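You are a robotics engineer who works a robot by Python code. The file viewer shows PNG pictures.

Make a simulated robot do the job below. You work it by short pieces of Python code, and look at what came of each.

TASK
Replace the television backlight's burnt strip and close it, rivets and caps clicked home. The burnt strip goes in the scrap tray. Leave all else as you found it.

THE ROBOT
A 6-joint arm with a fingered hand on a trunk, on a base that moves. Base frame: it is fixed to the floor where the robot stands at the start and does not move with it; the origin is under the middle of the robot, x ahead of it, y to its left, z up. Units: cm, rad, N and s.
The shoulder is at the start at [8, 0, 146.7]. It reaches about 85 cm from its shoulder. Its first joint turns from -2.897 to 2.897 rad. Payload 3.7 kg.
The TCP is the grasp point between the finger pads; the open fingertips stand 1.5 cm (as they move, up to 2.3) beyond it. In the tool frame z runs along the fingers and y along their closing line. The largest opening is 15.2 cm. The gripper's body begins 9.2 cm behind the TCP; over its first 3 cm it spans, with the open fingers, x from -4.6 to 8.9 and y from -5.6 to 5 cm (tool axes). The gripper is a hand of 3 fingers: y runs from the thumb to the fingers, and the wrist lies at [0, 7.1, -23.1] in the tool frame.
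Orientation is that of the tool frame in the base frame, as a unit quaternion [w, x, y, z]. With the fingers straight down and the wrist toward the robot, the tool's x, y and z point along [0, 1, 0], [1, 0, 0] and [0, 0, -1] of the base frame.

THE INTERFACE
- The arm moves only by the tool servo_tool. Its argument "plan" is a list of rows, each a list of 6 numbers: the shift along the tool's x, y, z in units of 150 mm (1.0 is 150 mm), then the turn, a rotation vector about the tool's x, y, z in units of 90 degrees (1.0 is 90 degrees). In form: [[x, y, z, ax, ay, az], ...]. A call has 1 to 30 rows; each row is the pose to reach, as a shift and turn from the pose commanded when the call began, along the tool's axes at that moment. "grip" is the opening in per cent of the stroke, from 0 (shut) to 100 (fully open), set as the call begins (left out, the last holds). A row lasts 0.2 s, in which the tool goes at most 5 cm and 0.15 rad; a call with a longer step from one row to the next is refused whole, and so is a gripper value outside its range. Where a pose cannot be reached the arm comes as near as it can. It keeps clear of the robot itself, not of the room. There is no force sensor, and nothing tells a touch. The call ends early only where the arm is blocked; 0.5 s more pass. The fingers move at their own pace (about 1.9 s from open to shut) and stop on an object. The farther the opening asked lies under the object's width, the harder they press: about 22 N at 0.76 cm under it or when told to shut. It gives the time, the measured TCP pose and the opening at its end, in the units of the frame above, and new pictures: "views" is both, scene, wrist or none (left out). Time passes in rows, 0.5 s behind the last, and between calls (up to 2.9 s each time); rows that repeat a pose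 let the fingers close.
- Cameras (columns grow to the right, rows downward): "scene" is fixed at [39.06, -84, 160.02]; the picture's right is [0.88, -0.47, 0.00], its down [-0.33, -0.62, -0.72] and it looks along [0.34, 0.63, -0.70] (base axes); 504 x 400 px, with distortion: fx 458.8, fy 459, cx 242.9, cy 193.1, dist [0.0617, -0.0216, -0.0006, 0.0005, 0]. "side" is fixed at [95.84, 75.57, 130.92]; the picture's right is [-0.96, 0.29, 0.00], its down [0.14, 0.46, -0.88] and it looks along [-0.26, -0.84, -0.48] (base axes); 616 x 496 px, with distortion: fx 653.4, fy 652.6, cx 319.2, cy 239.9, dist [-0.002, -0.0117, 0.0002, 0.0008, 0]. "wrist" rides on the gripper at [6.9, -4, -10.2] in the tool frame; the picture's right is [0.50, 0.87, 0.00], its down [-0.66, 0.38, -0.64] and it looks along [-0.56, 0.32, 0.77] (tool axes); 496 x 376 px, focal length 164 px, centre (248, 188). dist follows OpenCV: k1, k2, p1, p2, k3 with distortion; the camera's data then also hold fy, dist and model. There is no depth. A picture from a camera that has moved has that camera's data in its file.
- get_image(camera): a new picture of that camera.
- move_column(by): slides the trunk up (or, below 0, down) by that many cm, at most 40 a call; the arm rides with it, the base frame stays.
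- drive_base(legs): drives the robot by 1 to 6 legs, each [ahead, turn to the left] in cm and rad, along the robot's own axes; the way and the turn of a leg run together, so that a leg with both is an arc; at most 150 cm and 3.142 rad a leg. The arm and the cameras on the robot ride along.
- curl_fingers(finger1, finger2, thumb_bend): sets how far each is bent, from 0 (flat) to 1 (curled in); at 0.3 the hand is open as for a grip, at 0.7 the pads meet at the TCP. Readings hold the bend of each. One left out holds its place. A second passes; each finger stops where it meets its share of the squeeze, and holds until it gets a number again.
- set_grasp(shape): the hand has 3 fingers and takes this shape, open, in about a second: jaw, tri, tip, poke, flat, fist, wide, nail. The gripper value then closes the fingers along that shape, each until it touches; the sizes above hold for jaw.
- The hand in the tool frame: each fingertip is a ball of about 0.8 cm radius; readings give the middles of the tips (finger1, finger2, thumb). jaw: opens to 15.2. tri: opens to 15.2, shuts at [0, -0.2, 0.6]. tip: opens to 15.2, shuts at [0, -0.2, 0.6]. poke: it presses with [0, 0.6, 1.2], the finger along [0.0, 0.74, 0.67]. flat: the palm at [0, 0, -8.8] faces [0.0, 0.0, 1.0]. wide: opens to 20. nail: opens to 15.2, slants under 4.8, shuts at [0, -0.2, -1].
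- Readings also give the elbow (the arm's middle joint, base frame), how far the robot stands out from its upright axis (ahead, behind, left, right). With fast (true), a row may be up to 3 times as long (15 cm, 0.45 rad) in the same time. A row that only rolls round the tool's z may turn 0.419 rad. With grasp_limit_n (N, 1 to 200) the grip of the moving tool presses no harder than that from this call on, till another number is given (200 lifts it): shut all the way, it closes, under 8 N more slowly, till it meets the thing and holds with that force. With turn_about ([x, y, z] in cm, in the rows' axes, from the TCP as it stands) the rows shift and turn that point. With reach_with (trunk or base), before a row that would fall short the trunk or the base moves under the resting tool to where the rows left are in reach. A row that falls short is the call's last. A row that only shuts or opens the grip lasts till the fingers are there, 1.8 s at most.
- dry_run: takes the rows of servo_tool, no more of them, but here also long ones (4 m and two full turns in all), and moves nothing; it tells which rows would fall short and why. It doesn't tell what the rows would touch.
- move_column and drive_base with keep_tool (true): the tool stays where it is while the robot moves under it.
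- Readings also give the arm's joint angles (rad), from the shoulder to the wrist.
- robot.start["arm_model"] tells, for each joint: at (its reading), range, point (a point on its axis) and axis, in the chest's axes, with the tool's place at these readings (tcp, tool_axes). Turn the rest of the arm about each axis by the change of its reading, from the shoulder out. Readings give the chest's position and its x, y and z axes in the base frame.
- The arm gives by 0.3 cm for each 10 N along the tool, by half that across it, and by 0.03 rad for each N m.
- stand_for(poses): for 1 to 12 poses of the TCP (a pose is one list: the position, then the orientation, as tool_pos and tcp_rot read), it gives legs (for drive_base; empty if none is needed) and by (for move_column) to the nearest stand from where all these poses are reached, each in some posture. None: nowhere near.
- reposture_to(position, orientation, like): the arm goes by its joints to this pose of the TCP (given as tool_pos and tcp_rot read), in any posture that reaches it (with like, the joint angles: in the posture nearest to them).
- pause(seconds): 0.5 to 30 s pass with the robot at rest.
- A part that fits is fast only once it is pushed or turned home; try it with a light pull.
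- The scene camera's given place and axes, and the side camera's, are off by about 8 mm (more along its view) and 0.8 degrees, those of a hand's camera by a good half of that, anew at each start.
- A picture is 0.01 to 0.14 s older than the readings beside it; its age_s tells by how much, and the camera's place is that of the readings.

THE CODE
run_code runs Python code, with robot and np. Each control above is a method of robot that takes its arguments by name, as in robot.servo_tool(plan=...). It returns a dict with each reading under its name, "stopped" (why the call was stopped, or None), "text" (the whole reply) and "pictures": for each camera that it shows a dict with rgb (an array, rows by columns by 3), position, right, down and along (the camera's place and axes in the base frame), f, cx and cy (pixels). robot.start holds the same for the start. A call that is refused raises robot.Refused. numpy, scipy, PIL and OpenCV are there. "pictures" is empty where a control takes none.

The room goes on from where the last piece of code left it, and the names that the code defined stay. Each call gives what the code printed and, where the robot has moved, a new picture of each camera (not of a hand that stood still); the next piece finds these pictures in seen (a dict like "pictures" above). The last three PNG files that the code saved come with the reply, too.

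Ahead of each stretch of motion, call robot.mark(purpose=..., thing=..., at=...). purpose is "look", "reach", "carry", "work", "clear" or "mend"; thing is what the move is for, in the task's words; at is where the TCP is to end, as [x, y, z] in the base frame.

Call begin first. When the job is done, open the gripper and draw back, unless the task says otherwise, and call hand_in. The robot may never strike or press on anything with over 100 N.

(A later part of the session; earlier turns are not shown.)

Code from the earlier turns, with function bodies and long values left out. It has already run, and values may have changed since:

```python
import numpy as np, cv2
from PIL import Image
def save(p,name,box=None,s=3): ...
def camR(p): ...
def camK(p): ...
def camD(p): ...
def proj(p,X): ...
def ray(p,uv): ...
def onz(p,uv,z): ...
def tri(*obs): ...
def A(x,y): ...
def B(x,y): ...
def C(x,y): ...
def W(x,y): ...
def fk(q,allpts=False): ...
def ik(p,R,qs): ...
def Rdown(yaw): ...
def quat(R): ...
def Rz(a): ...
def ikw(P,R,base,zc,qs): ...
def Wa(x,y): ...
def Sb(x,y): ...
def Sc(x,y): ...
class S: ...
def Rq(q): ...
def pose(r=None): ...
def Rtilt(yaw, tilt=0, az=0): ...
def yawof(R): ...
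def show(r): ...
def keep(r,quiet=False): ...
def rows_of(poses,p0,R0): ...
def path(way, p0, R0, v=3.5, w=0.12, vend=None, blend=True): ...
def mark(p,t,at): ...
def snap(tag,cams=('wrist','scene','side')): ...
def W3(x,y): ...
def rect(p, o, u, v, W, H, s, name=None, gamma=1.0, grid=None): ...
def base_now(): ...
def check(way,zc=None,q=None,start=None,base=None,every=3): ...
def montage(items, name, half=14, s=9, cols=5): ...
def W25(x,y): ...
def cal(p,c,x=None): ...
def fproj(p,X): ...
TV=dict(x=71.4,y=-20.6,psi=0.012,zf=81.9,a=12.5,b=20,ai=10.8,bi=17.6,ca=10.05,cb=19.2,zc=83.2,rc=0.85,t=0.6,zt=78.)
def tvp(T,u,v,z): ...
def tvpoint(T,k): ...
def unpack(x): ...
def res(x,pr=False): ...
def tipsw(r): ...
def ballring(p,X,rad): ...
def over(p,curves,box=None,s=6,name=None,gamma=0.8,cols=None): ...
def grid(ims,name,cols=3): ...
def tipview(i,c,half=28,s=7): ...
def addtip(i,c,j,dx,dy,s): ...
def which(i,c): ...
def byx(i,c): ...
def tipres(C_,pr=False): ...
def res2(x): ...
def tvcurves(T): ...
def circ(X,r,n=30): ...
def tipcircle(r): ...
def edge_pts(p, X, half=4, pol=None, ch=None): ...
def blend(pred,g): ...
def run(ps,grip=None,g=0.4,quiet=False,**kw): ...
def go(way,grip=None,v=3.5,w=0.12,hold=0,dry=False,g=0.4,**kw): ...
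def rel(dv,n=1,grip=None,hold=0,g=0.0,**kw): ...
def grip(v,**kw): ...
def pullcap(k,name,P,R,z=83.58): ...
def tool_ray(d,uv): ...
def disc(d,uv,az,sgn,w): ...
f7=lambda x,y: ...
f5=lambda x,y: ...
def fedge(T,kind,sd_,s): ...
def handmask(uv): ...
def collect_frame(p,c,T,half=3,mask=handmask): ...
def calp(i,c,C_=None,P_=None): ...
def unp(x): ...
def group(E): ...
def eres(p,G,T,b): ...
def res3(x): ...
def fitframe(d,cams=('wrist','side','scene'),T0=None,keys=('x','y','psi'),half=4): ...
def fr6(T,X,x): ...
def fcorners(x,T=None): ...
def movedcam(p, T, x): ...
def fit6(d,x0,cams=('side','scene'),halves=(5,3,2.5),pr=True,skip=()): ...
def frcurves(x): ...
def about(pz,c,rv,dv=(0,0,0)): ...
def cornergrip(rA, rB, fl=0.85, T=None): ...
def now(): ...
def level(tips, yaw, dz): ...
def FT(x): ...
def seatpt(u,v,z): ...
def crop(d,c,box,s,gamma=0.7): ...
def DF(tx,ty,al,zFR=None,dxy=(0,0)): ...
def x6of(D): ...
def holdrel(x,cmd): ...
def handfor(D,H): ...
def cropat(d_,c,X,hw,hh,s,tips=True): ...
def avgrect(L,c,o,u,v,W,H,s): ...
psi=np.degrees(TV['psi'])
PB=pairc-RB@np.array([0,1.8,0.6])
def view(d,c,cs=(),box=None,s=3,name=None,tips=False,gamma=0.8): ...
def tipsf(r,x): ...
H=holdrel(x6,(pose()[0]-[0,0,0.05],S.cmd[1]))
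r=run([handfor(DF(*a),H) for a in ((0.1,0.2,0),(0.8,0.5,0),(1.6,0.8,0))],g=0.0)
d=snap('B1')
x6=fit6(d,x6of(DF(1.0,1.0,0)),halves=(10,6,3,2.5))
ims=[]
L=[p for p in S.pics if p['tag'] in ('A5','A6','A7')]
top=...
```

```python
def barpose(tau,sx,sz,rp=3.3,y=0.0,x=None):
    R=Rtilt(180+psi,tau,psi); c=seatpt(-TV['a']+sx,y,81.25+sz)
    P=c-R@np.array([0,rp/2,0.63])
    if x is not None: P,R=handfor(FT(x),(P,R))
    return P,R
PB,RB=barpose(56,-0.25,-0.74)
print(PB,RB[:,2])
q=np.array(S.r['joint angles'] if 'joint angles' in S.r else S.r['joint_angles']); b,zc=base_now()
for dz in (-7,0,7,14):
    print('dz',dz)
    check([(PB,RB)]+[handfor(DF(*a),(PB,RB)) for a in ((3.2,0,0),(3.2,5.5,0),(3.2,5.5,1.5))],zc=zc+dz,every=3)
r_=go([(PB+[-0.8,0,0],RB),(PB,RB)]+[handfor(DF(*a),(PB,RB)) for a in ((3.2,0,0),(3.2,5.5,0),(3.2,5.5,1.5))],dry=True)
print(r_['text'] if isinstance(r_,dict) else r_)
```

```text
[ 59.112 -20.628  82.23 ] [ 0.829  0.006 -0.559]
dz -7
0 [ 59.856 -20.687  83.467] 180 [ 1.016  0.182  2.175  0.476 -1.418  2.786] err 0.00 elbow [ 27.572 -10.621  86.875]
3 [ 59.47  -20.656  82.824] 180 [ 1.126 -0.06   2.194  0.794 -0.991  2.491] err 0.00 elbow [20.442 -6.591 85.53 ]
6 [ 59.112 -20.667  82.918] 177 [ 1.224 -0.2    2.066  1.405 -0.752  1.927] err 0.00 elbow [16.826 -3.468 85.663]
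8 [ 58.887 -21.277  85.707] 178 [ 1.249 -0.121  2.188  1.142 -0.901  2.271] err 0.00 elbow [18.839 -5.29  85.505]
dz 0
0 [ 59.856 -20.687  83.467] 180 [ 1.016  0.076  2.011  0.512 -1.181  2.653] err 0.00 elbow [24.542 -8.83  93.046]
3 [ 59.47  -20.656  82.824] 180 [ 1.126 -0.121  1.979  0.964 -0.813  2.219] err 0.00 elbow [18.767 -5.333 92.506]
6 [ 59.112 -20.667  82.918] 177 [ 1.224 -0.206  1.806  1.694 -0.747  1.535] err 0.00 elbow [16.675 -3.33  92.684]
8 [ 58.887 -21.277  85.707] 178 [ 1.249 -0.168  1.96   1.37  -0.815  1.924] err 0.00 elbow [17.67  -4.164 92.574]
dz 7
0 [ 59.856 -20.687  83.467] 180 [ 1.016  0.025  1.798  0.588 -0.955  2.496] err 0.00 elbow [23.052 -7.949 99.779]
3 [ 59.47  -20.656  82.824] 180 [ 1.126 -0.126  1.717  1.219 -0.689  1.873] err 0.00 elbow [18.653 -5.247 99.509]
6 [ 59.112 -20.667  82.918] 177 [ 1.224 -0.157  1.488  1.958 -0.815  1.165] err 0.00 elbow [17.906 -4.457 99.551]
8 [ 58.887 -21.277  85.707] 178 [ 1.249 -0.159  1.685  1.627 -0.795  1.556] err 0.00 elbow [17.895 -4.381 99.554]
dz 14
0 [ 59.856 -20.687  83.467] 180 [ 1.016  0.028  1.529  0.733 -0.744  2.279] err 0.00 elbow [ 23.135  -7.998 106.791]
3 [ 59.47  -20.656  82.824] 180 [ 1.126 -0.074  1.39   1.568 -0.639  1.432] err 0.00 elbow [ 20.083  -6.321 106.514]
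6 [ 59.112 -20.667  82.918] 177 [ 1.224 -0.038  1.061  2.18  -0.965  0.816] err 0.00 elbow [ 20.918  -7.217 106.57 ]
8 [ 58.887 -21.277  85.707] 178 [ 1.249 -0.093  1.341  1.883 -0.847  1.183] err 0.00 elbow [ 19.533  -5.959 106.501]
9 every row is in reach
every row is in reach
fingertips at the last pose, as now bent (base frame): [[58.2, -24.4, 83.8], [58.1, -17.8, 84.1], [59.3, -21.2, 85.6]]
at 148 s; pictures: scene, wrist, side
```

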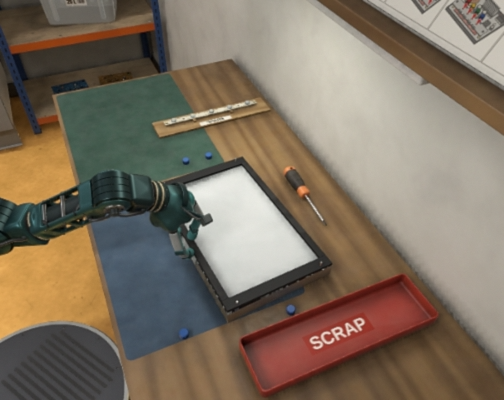

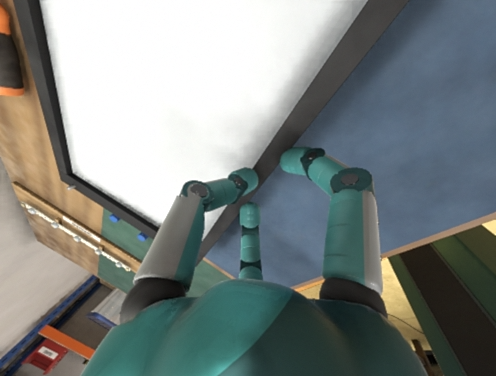

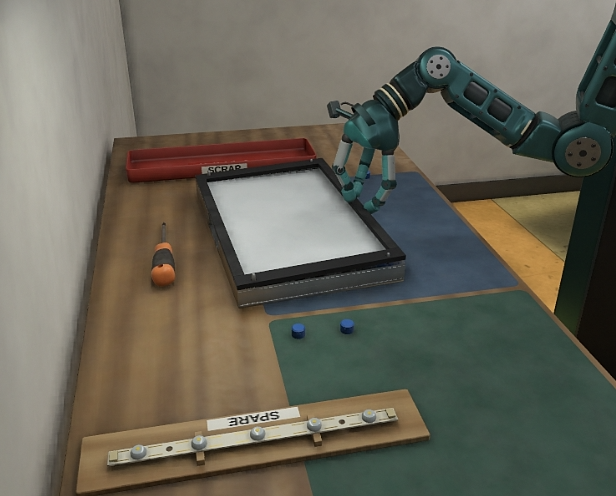

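```python
mark('mend','frame',PB)
r=run([handfor(DF(0.6,0.5,0),H),(H[0]+[0,0,0.22],H[1])],g=0.0,quiet=True)
r=keep(robot.curl_fingers(thumb_bend=0.55),quiet=True)
print(r['fingertips'])
P1,R1=barpose(22,-1.1,0.2,rp=3.7); P2,R2=barpose(56,-1.1,-0.85,rp=3.7); PB,RB=barpose(56,-0.3,-0.8,rp=3.7)
r=go([(P1,R1),(P2,R2),(PB,RB,1.0)],g=0.3)
d=snap('atB2'); x6=fit6(d,np.zeros(6)); print(tipsf(r,x6))
view(d,'wrist',cs=frcurves(x6),box=(150,100,350,280),s=5,name='a.png',tips=True)
view(d,'side',box=(320,160,440,250),s=8,name='b.png',tips=True);
view(d,'scene',box=(140,200,230,280),s=9,name='c.png',tips=True);
```

```text
[[3.18, 1.81, 0.55], [-3.16, 1.9, 0.55], [-0.04, -2.9, 0.76]]
t 152.6 pos [ 59.19 -20.64  82.42] yaw 180.4 z [0.826, 0.004, -0.563] gap 4.88 stopped None
   q [1.22, -0.204, 0.0, 1.787, 1.703, -0.747, 1.48] tips [[3.18, 1.81, 0.55], [-3.16, 1.9, 0.55], [0.01, -3.75, 0.57]] bend [0.55, 0.55, 0.55] base [12.46, -9.22, 0.482] chest [12.19, -9.44, 126.8] elbow [16.76, -3.04, 92.92]
('side', 'scene') shift [0.088 0.019 0.02 ] rot deg [0.013 0.055 0.022] 716 21.5 {'NL': array([0.081, 0.015, 0.035]), 'FL': array([0.081, 0.022, 0.016]), 'FR': array([0.095, 0.023, 0.006]), 'NR': array([0.095, 0.015, 0.025])}
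[[-0.43, -3.21, 80.59], [-0.47, 3.13, 80.5], [2.72, -0.04, 85.17]]
at 153 s; pictures: scene, wrist, side, a.png, b.png, c.png
```

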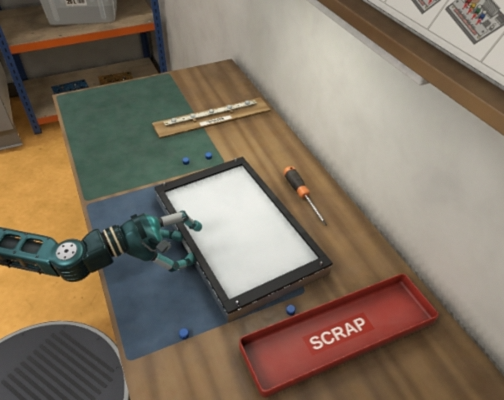

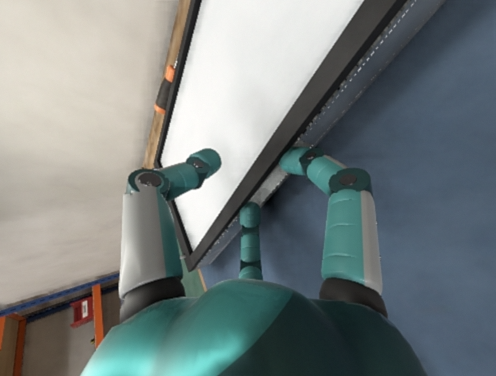

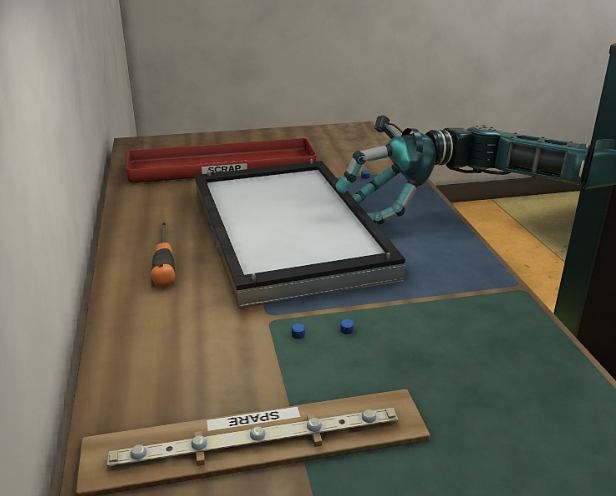

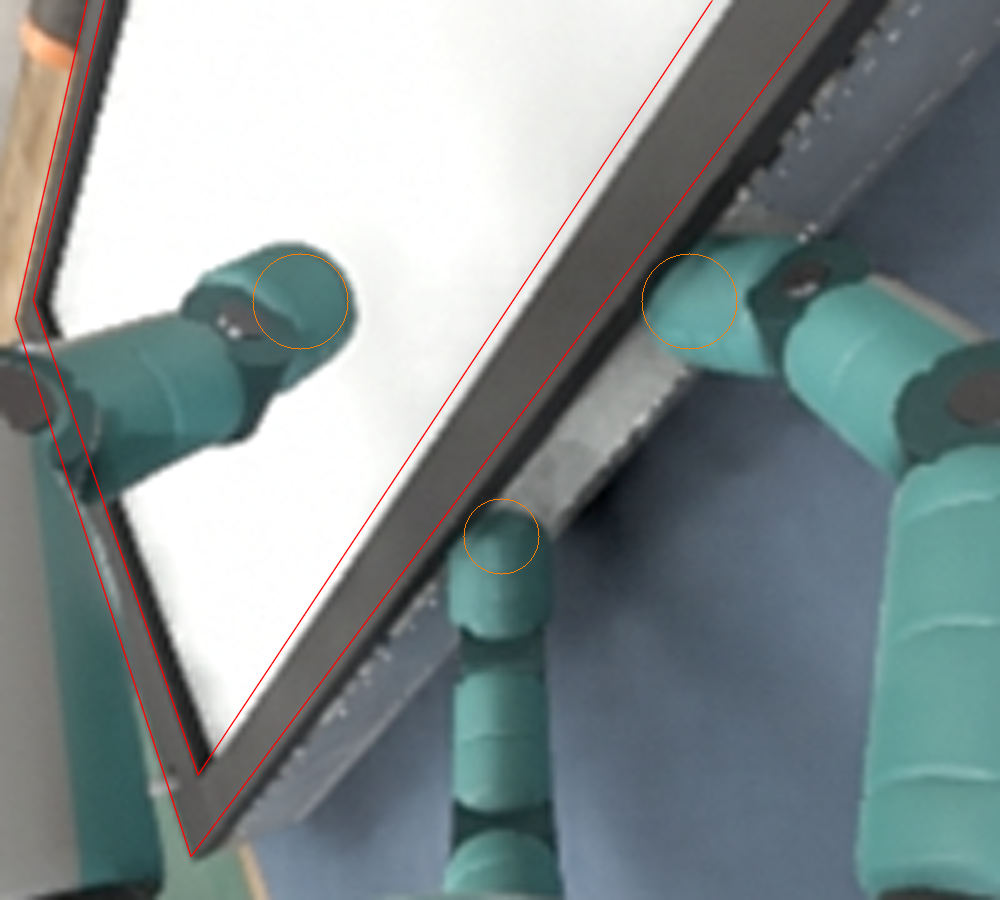

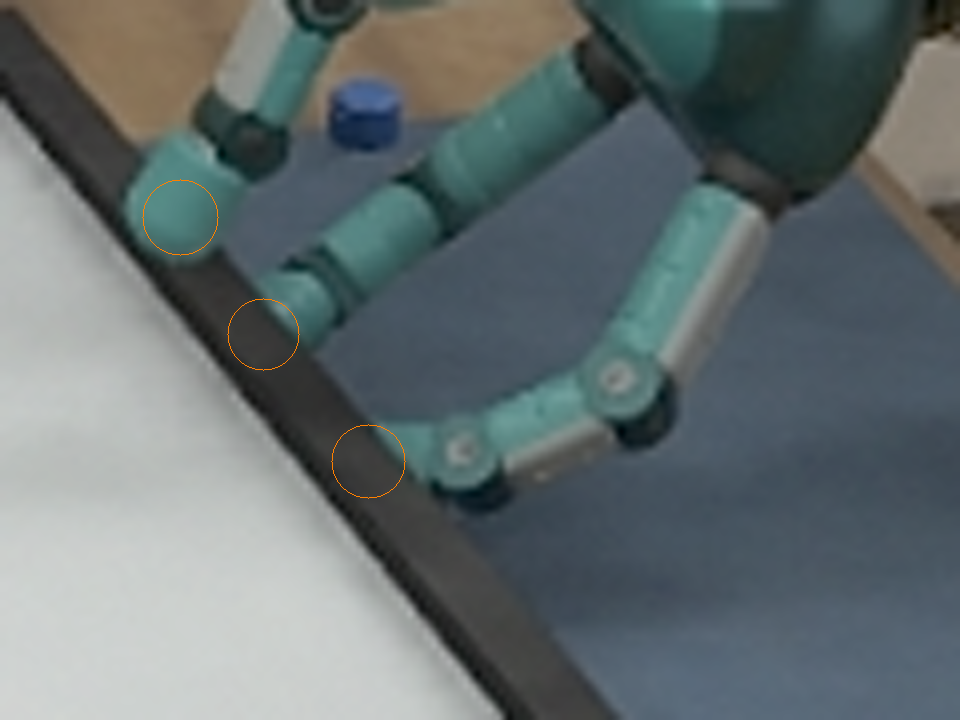

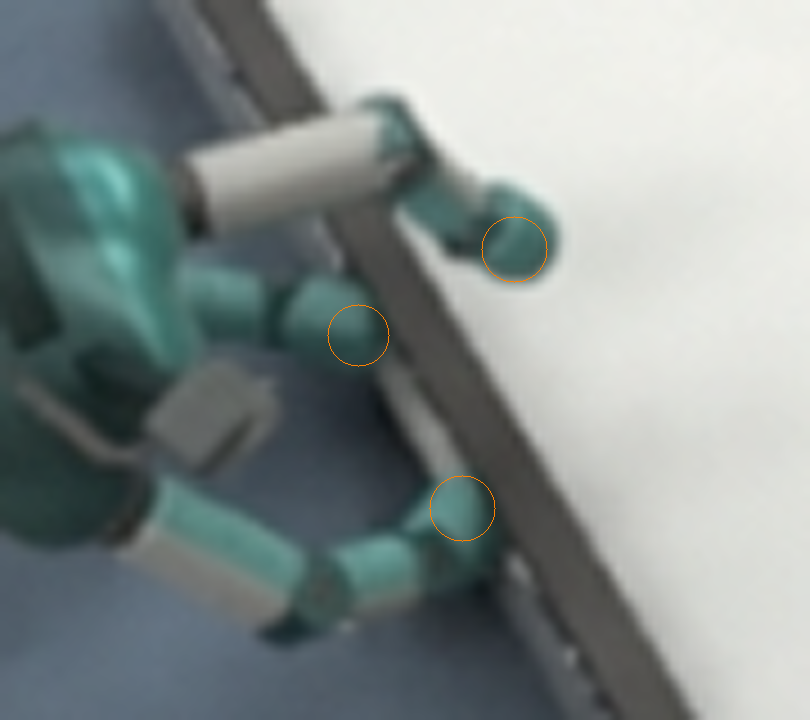

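```python
PB,RB=barpose(60,-0.08,-0.86,rp=3.7)
mark('reach','frame',PB)
r=go([(PB,RB,1.0)],g=0.0)
r=keep(robot.curl_fingers(thumb_bend=0.78))
r=rel((0,0,0),n=1)
d=snap('gripB2'); x6=fit6(d,np.zeros(6)); print(tipsf(r,x6), S.cmd[0])
view(d,'wrist',cs=frcurves(x6),box=(150,100,350,280),s=5,name='a.png',tips=True)
view(d,'side',box=(320,160,440,250),s=8,name='b.png',tips=True);
view(d,'scene',box=(140,200,230,280),s=9,name='c.png',tips=True);
```

```text
t 153.5 pos [ 59.23 -20.59  82.48] yaw 180.3 z [0.867, 0.007, -0.498] gap 4.88 stopped None
   q [1.23, -0.204, 0.0, 1.721, 1.88, -0.784, 1.312] tips [[3.21, 1.91, 0.63], [-3.16, 1.9, 0.55], [0.01, -3.75, 0.57]] bend [0.55, 0.55, 0.55] base [12.46, -9.22, 0.482] chest [12.2, -9.44, 126.8] elbow [16.76, -3.04, 92.92]
t 154.8 pos [ 59.37 -20.71  82.52] yaw 180.2 z [0.87, 0.008, -0.493] gap 2.38 stopped None
   q [1.23, -0.204, 0.0, 1.723, 1.88, -0.785, 1.314] tips [[3.32, 1.84, 0.67], [-3.37, 1.92, 0.66], [0.01, 0.03, 0.25]] bend [0.54, 0.54, 0.72] base [12.46, -9.22, 0.482] chest [12.14, -9.26, 126.84] elbow [16.76, -3.04, 92.92]
t 155.3 pos [ 59.38 -20.71  82.57] yaw 180.3 z [0.871, 0.01, -0.491] gap 2.5 stopped None
   q [1.23, -0.204, 0.0, 1.719, 1.89, -0.787, 1.306] tips [[3.41, 1.98, 0.65], [-3.39, 2.02, 0.69], [-0.03, -0.1, 0.25]] bend [0.54, 0.54, 0.79] base [12.46, -9.22, 0.482] chest [12.16, -9.26, 126.84] elbow [16.76, -3.04, 92.92]
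('side', 'scene') shift [0.024 0.039 0.008] rot deg [ 0.009 -0.011  0.017] 713 21.8 {'NL': array([0.018, 0.036, 0.009]), 'FL': array([0.018, 0.042, 0.013]), 'FR': array([0.03 , 0.042, 0.007]), 'NR': array([0.03 , 0.036, 0.003])}
[[-0.01, -3.53, 80.51], [-0.01, 3.27, 80.47], [0.66, -0.09, 82.53]] [ 59.261 -20.627  82.307]
at 155 s; pictures: scene, wrist, side, a.png, b.png, c.png
```

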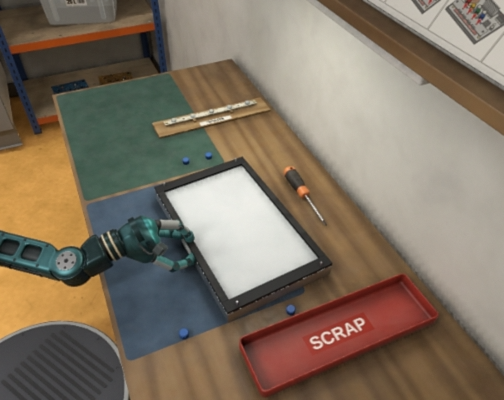

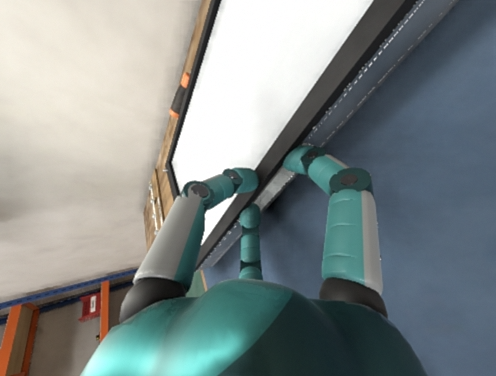

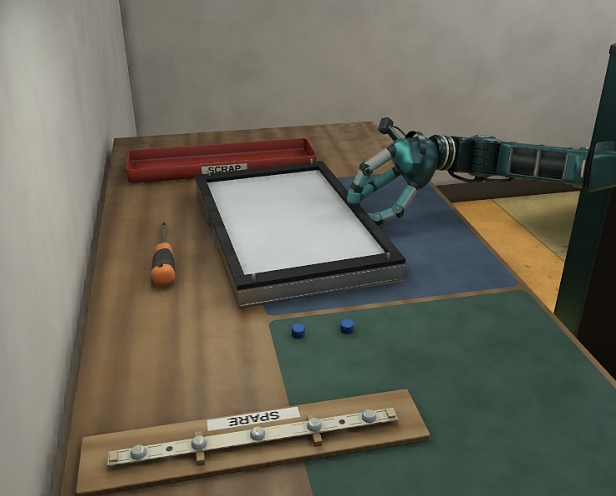

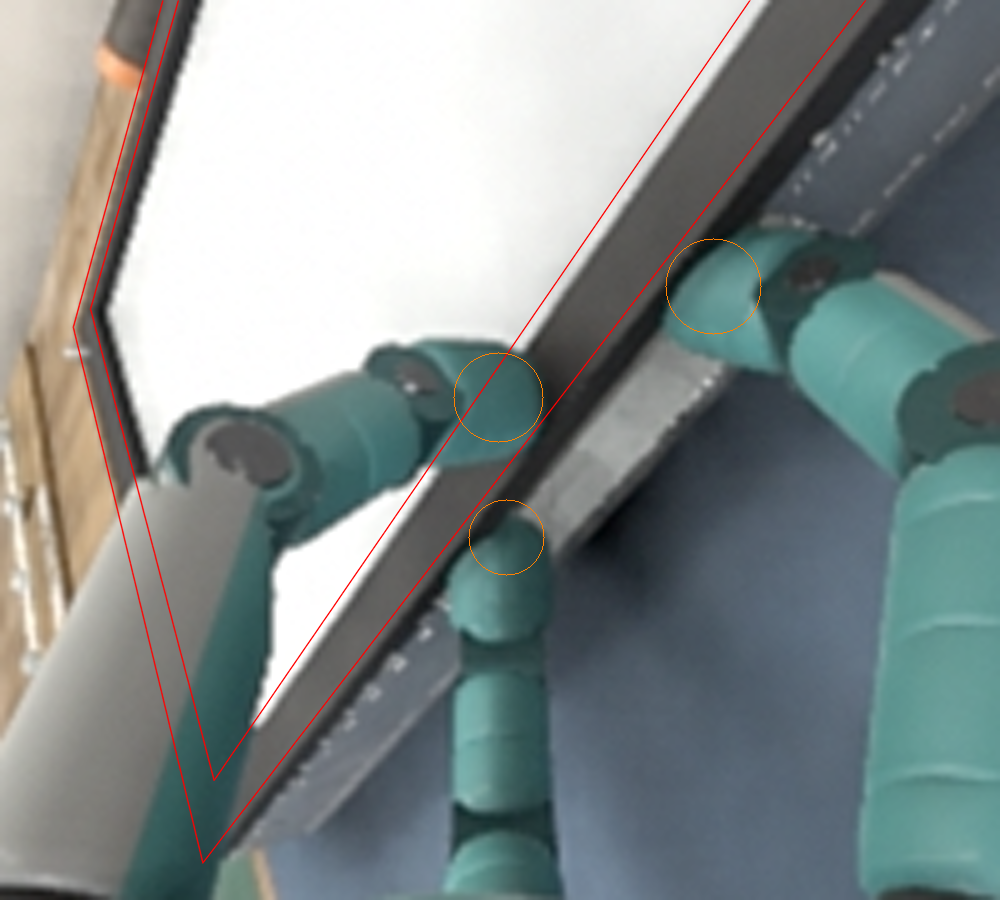

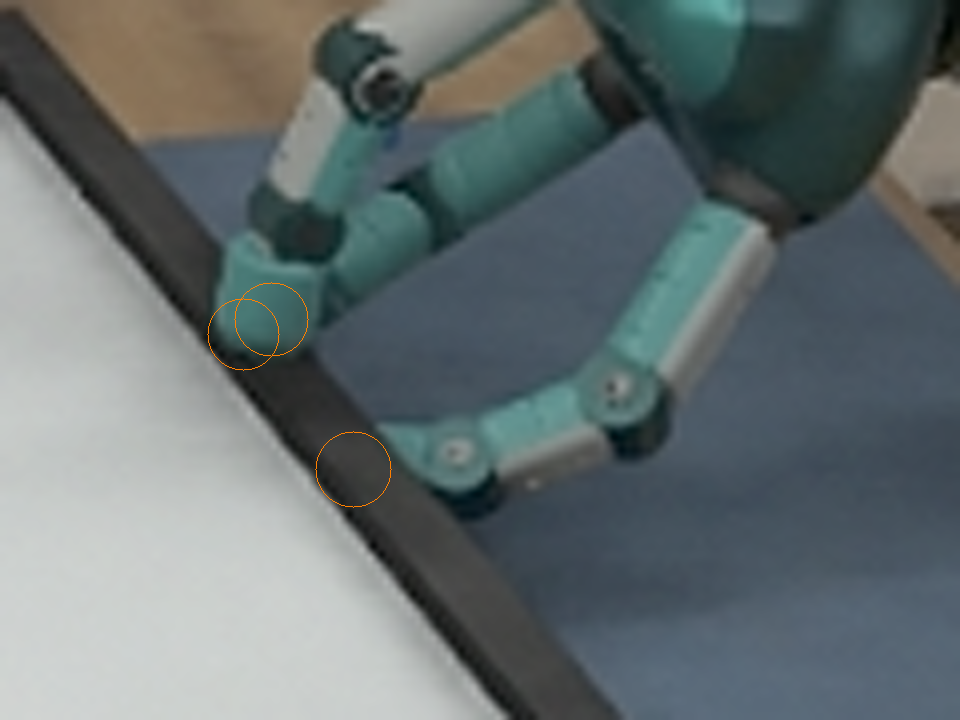

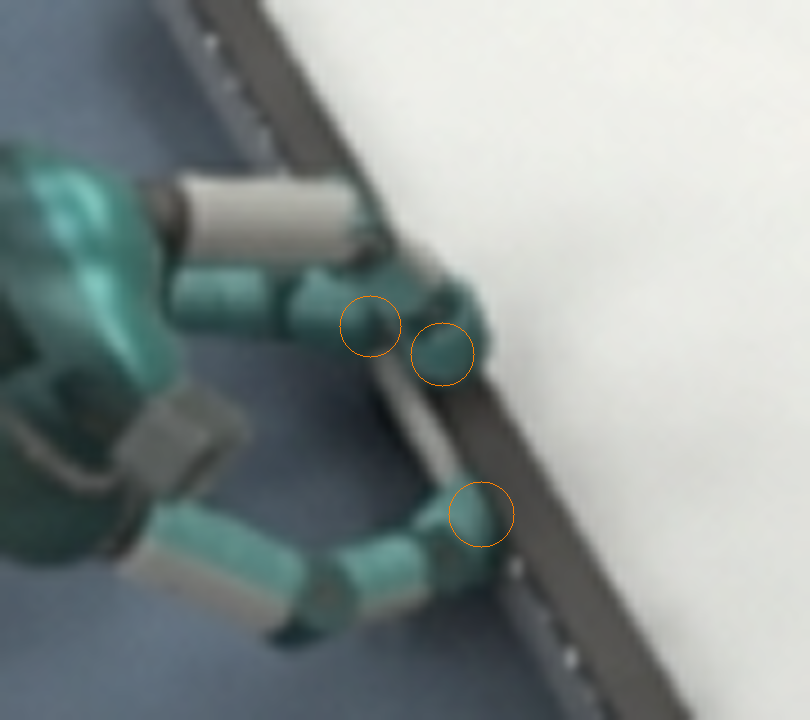

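```python
H=holdrel(x6,(S.cmd[0]+[0.03,0,0.12],S.cmd[1]))
mark('work','frame',handfor(DF(3.2,5.5,1.5),H)[0])
r=run([handfor(DF(*a),H) for a in ((0.3,0.1,0),(1.0,0.2,0),(1.8,0.3,0))],g=0.0)
d=snap('B2'); x6=fit6(d,x6of(DF(1.0,1.0,0)),halves=(10,6,3,2.5)); print(tipsf(r,x6))
view(d,'side',cs=frcurves(x6),box=(180,140,440,320),s=4,name='b.png');
```

```text
t 156.3 pos [ 59.31 -20.64  83.21] yaw 177.5 z [0.864, 0.022, -0.503] gap 2.37 stopped None
   q [1.234, -0.202, 0.0, 1.758, 1.833, -0.773, 1.398] tips [[3.29, 1.93, 0.66], [-3.39, 2.02, 0.69], [0.03, -0.17, 0.24]] bend [0.54, 0.53, 0.75] base [12.46, -9.22, 0.482] chest [12.19, -9.26, 126.83] elbow [16.7, -3.36, 92.84]
('side', 'scene') shift [0.048 0.038 0.425] rot deg [ 0.293  1.465 -0.072] 723 15.7 {'NL': array([0.076, 0.049, 0.78 ]), 'FL': array([0.07 , 0.026, 0.271]), 'FR': array([0.019, 0.026, 0.069]), 'NR': array([0.026, 0.049, 0.578])}
[[-0.06, -3.3, 80.39], [-0.09, 3.38, 80.46], [0.58, -0.09, 82.51]]
at 156 s; pictures: scene, wrist, side, b.png
```

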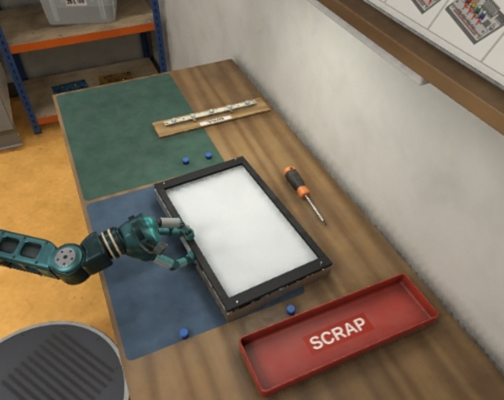

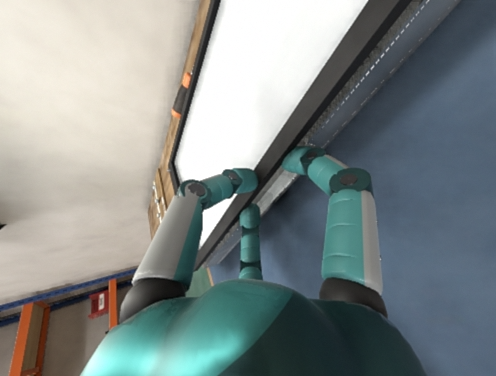

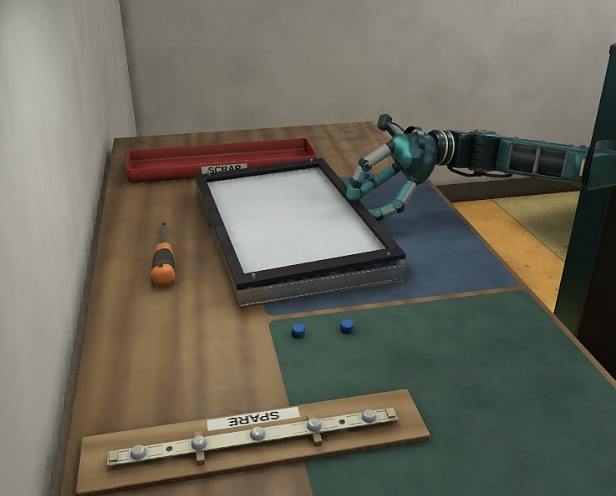

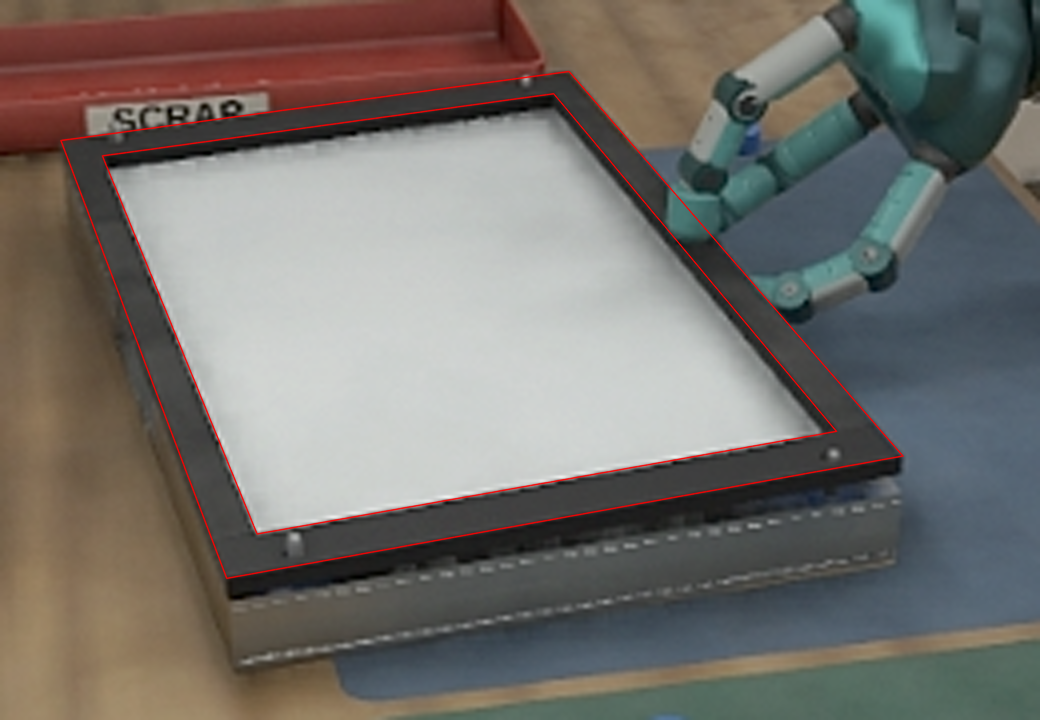

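```python
H=holdrel(x6,S.cmd)
r=run([handfor(DF(*a),H) for a in ((0.9,1.4,0),(1.8,1.4,0),(2.7,1.4,0),(3.5,1.5,0))],g=0.0)
d=snap('B3'); x6=fit6(d,x6of(DF(2.8,2.0,0)),halves=(12,8,5,3,2.5)); print(tipsf(r,x6))
view(d,'side',cs=frcurves(x6),box=(180,140,440,320),s=4,name='b.png');
```

```text
t 157.6 pos [ 59.37 -20.77  84.33] yaw 173.1 z [0.864, 0.04, -0.502] gap 2.25 stopped None
   q [1.243, -0.201, 0.0, 1.798, 1.791, -0.759, 1.501] tips [[3.19, 1.8, 0.63], [-3.55, 2.09, 0.72], [0.05, 0.04, 0.13]] bend [0.55, 0.53, 0.75] base [12.46, -9.22, 0.482] chest [12.16, -9.16, 126.69] elbow [16.91, -2.98, 92.67]
('side', 'scene') shift [ 0.027 -0.012  1.208] rot deg [ 1.694  2.81  -0.135] 727 18.7 {'NL': array([ 0.098, -0.004,  2.267]), 'FL': array([ 0.074, -0.036,  1.292]), 'FR': array([-0.044, -0.02 ,  0.15 ]), 'NR': array([-0.021,  0.013,  1.124])}
[[0.08, -3.24, 80.51], [0.01, 3.5, 80.5], [0.44, -0.18, 82.44]]
at 158 s; pictures: scene, wrist, side, b.png
```

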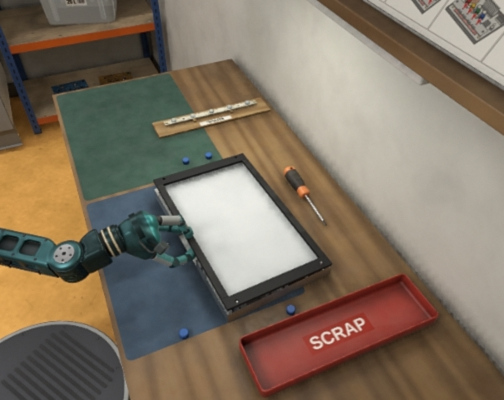

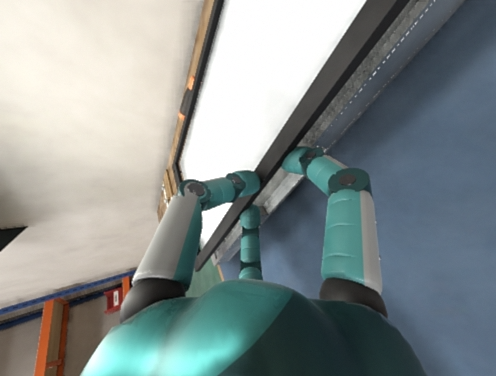

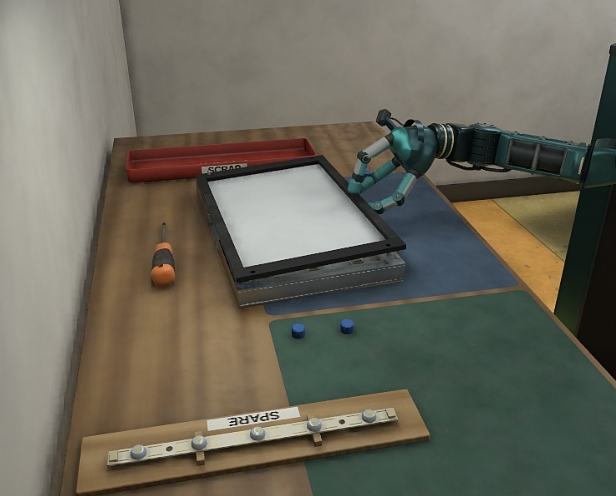

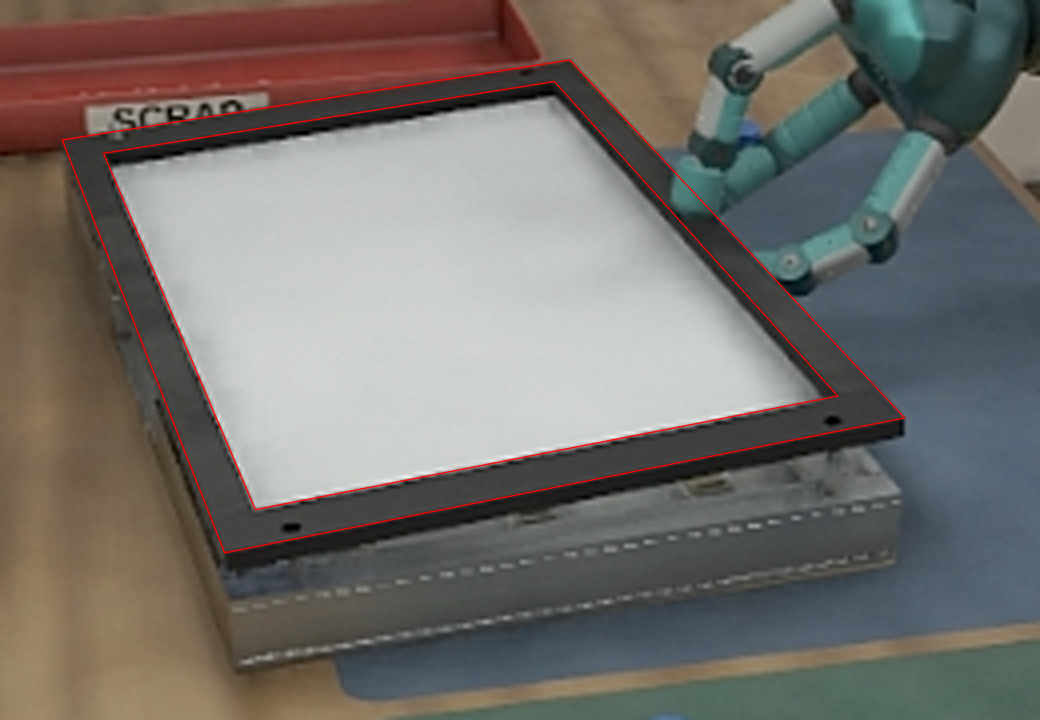

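```python
view(d,'wrist',box=(150,60,400,290),s=5,name='a.png',tips=True,gamma=0.7)
view(d,'side',box=(215,225,425,315),s=6,name='b.png',gamma=0.6)
view(d,'scene',box=(140,150,345,325),s=5,name='c.png',gamma=0.7);
```

```text
at 158 s; pictures: a.png, b.png, c.png
```

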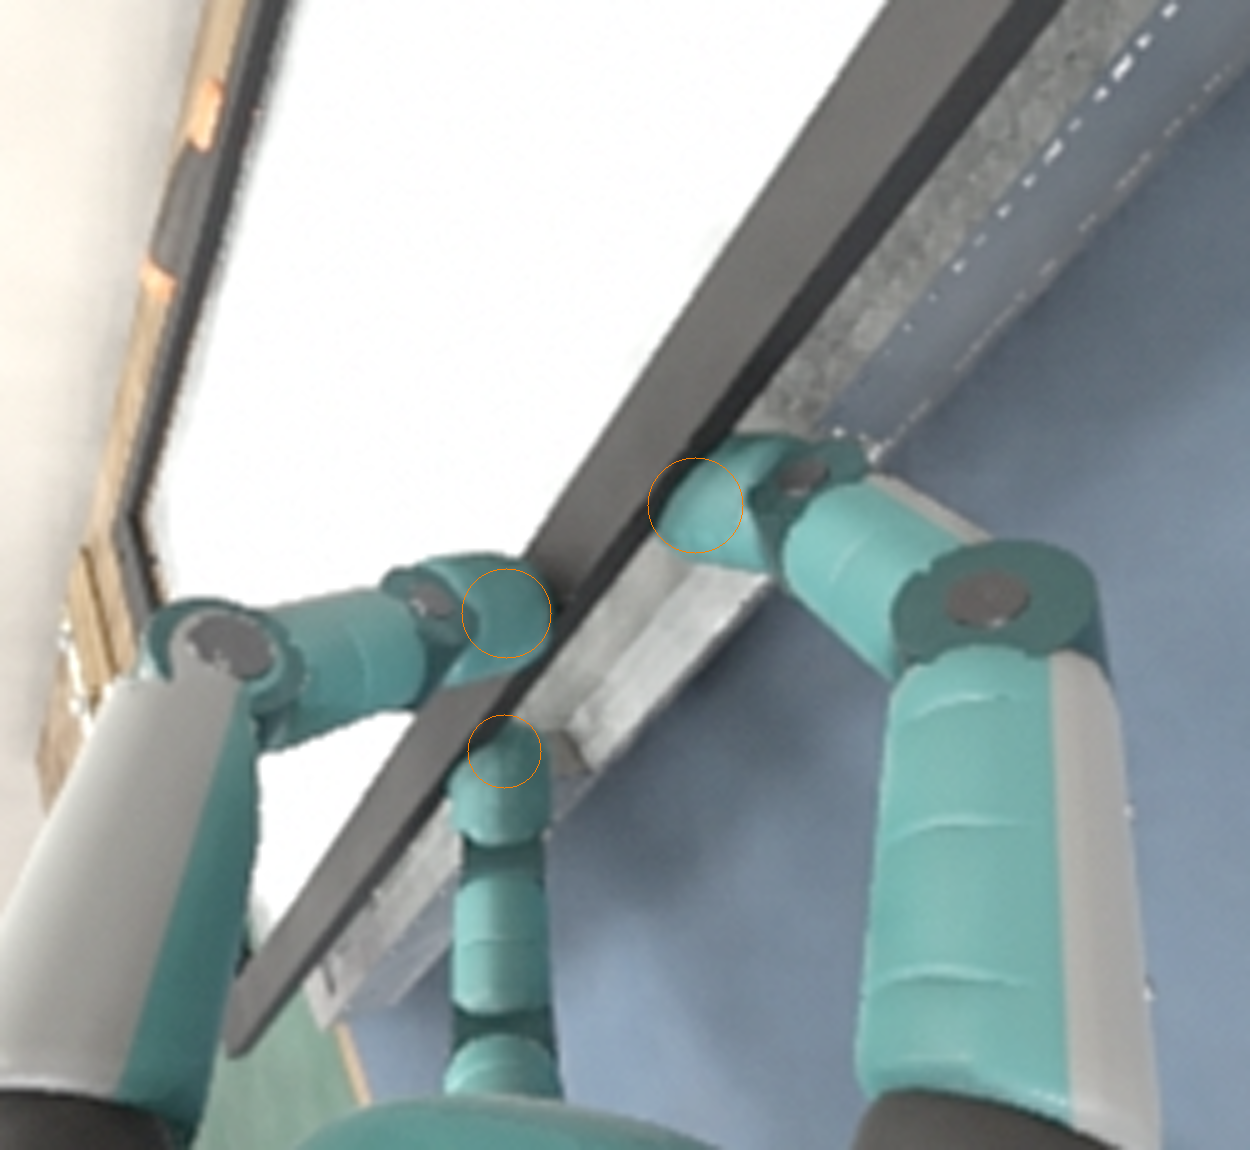

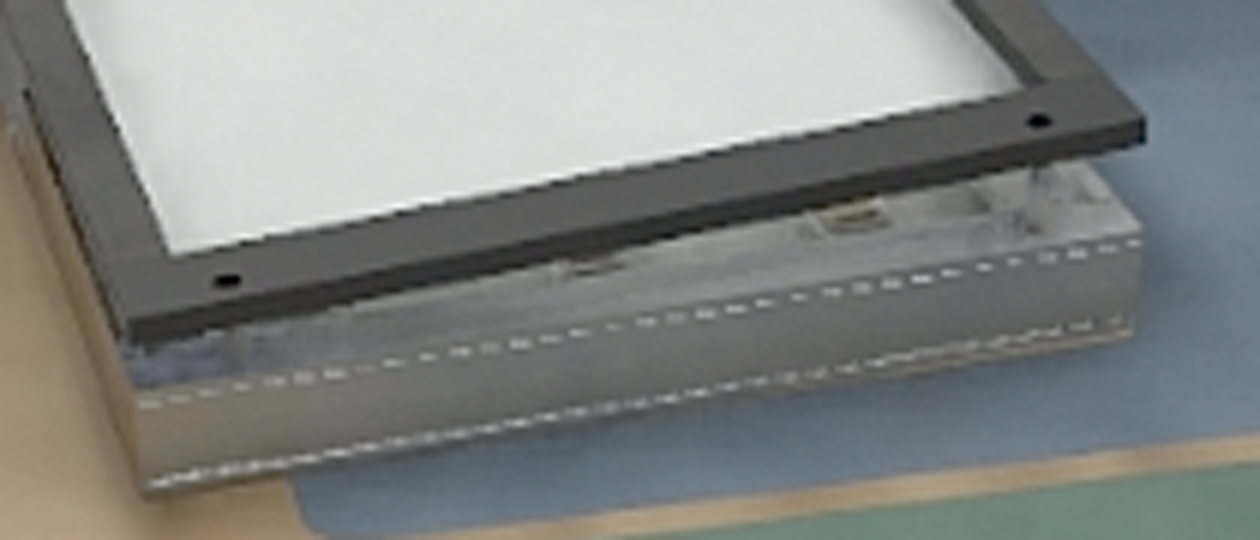

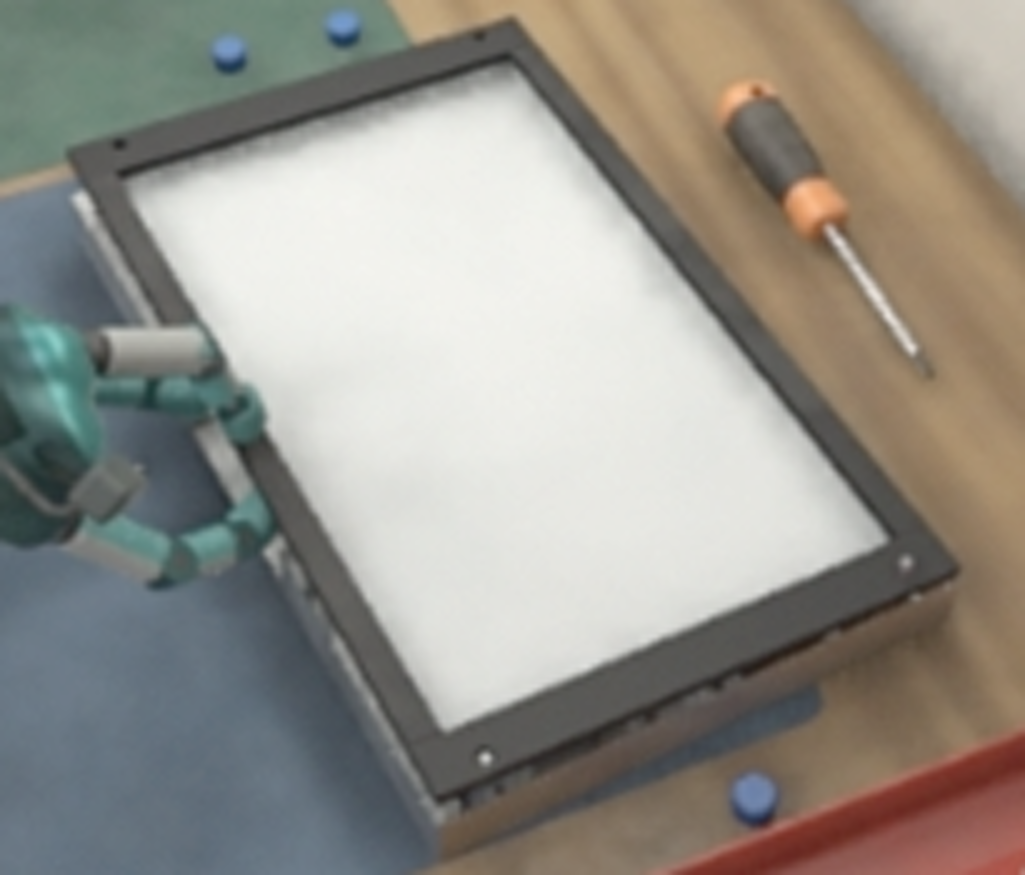

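```python
H=holdrel(x6,S.cmd)
gc=seatpt(-TV['a']+0.3,0,81.6)
def lead(H,rx,rz): return about(H,gc,np.radians([rx,0,rz]))
r=run([handfor(DF(2.2,3.0,0),lead(H,0.3,0.3)),handfor(DF(2.8,3.3,0),lead(H,0.7,0.4)),handfor(DF(3.1,4.2,0),lead(H,1.0,0.4)),handfor(DF(3.1,5.2,0),lead(H,1.0,0.4))],g=0.0)
d=snap('B4'); x6=fit6(d,x6of(DF(2.8,5.3,0)),halves=(12,8,5,3,2.5)); print(tipsf(r,x6))
view(d,'side',cs=frcurves(x6),box=(180,140,440,320),s=4,name='b.png');
view(d,'wrist',box=(150,60,400,290),s=4,name='a.png',tips=True,gamma=0.7);
```

```text
t 158.9 pos [ 59.52 -20.87  85.76] yaw 169.7 z [0.843, 0.069, -0.534] gap 2.25 stopped None
   q [1.251, -0.187, 0.0, 1.873, 1.639, -0.752, 1.721] tips [[3.19, 1.8, 0.63], [-3.55, 2.09, 0.72], [0.01, 0.1, 0.17]] bend [0.54, 0.52, 0.75] base [12.46, -9.22, 0.482] chest [12.19, -9.17, 126.69] elbow [17.38, -3.37, 92.67]
('side', 'scene') shift [ 0.127 -0.12   2.324] rot deg [ 3.996  4.447 -0.185] 724 30.3 {'NL': array([ 0.271, -0.162,  4.434]), 'FL': array([ 0.211, -0.172,  2.896]), 'FR': array([-0.016, -0.079,  0.213]), 'NR': array([ 0.043, -0.068,  1.751])}
[[0.09, -3.19, 80.47], [-0.03, 3.56, 80.51], [0.46, -0.09, 82.34]]
at 159 s; pictures: scene, wrist, side, b.png, a.png
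```

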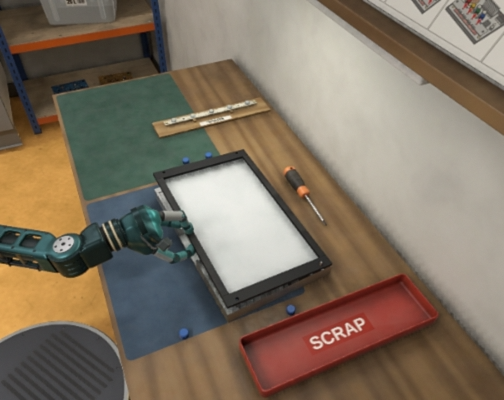

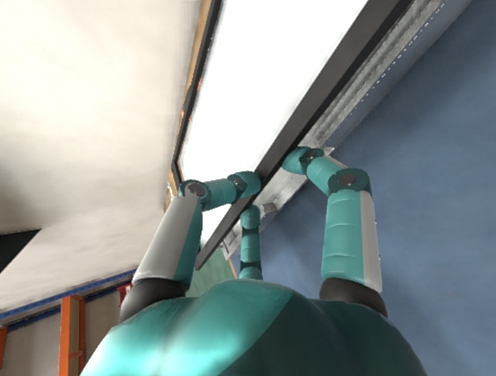

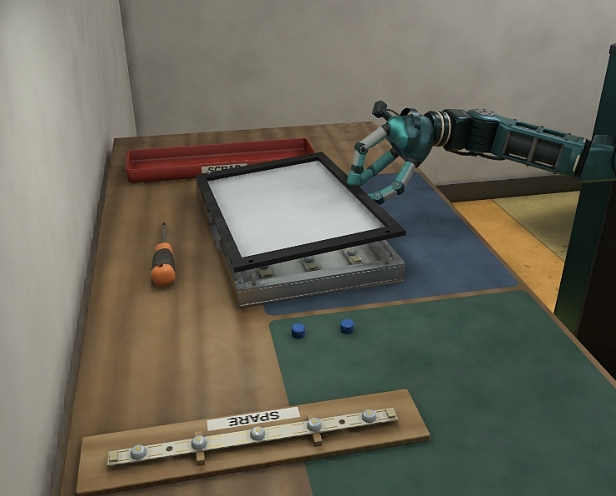

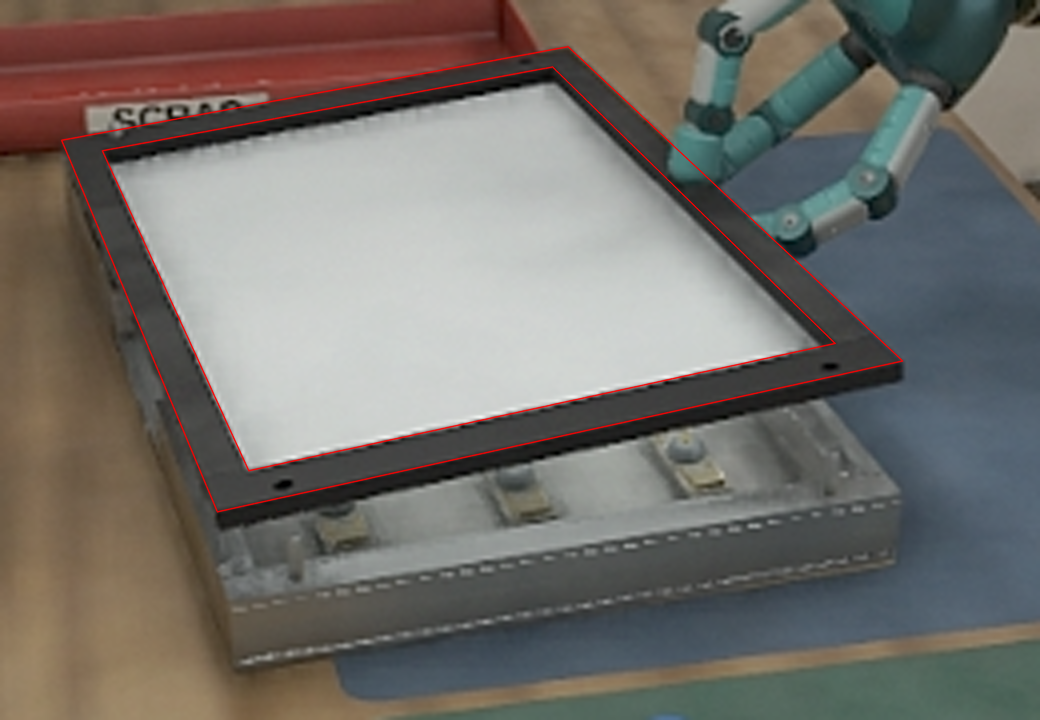

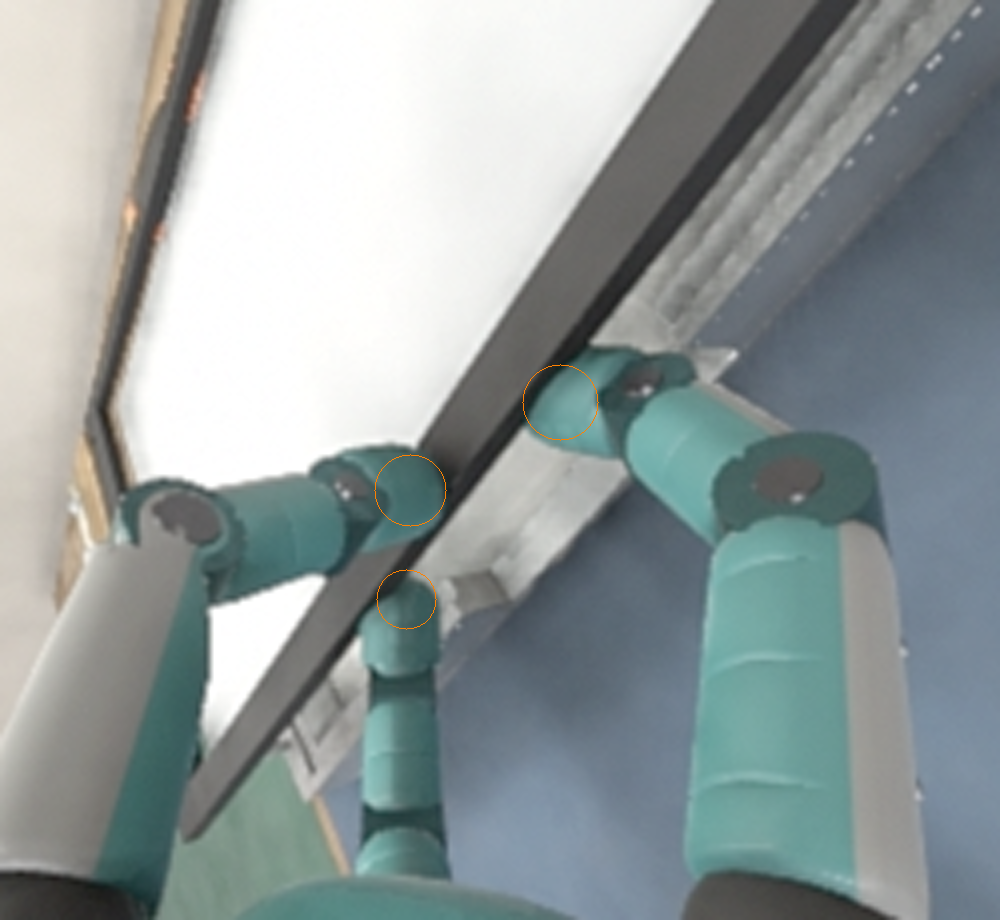

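```python
H=holdrel(x6,S.cmd)
r=run([handfor(DF(*a),H) for a in ((3.7,5.5,0),(3.5,5.7,0.2),(3.3,5.6,1.0),(3.1,5.4,1.6))],g=0.0)
d=snap('B5'); x6=fit6(d,x6of(DF(3.1,5.4,1.6)),halves=(12,8,5,3,2.5)); print(tipsf(r,x6))
view(d,'side',cs=frcurves(x6),box=(180,140,440,320),s=4,name='b.png');
view(d,'scene',cs=frcurves(x6),box=(140,140,345,325),s=5,name='c.png',gamma=0.7);
```

```text
t 160.2 pos [ 58.94 -21.48  86.01] yaw 173.2 z [0.832, 0.087, -0.548] gap 2.31 stopped None
   q [1.295, -0.169, 0.0, 1.88, 1.599, -0.827, 1.759] tips [[3.19, 1.8, 0.63], [-3.72, 2.08, 0.86], [0.06, -0.1, 0.04]] bend [0.54, 0.52, 0.75] base [12.46, -9.22, 0.482] chest [12.16, -9.16, 126.69] elbow [17.74, -3.78, 92.75]
('side', 'scene') shift [-0.33  -0.304  2.185] rot deg [2.571 5.892 1.274] 718 19.7 {'NL': array([-0.654, -0.575,  4.093]), 'FL': array([-0.767, -0.087,  2.063]), 'FR': array([-0.006, -0.032,  0.277]), 'NR': array([ 0.107, -0.52 ,  2.307])}
[[-0.06, -3.31, 80.53], [-0.09, 3.61, 80.56], [0.25, -0.29, 82.66]]
at 160 s; pictures: scene, wrist, side, b.png, c.png
```

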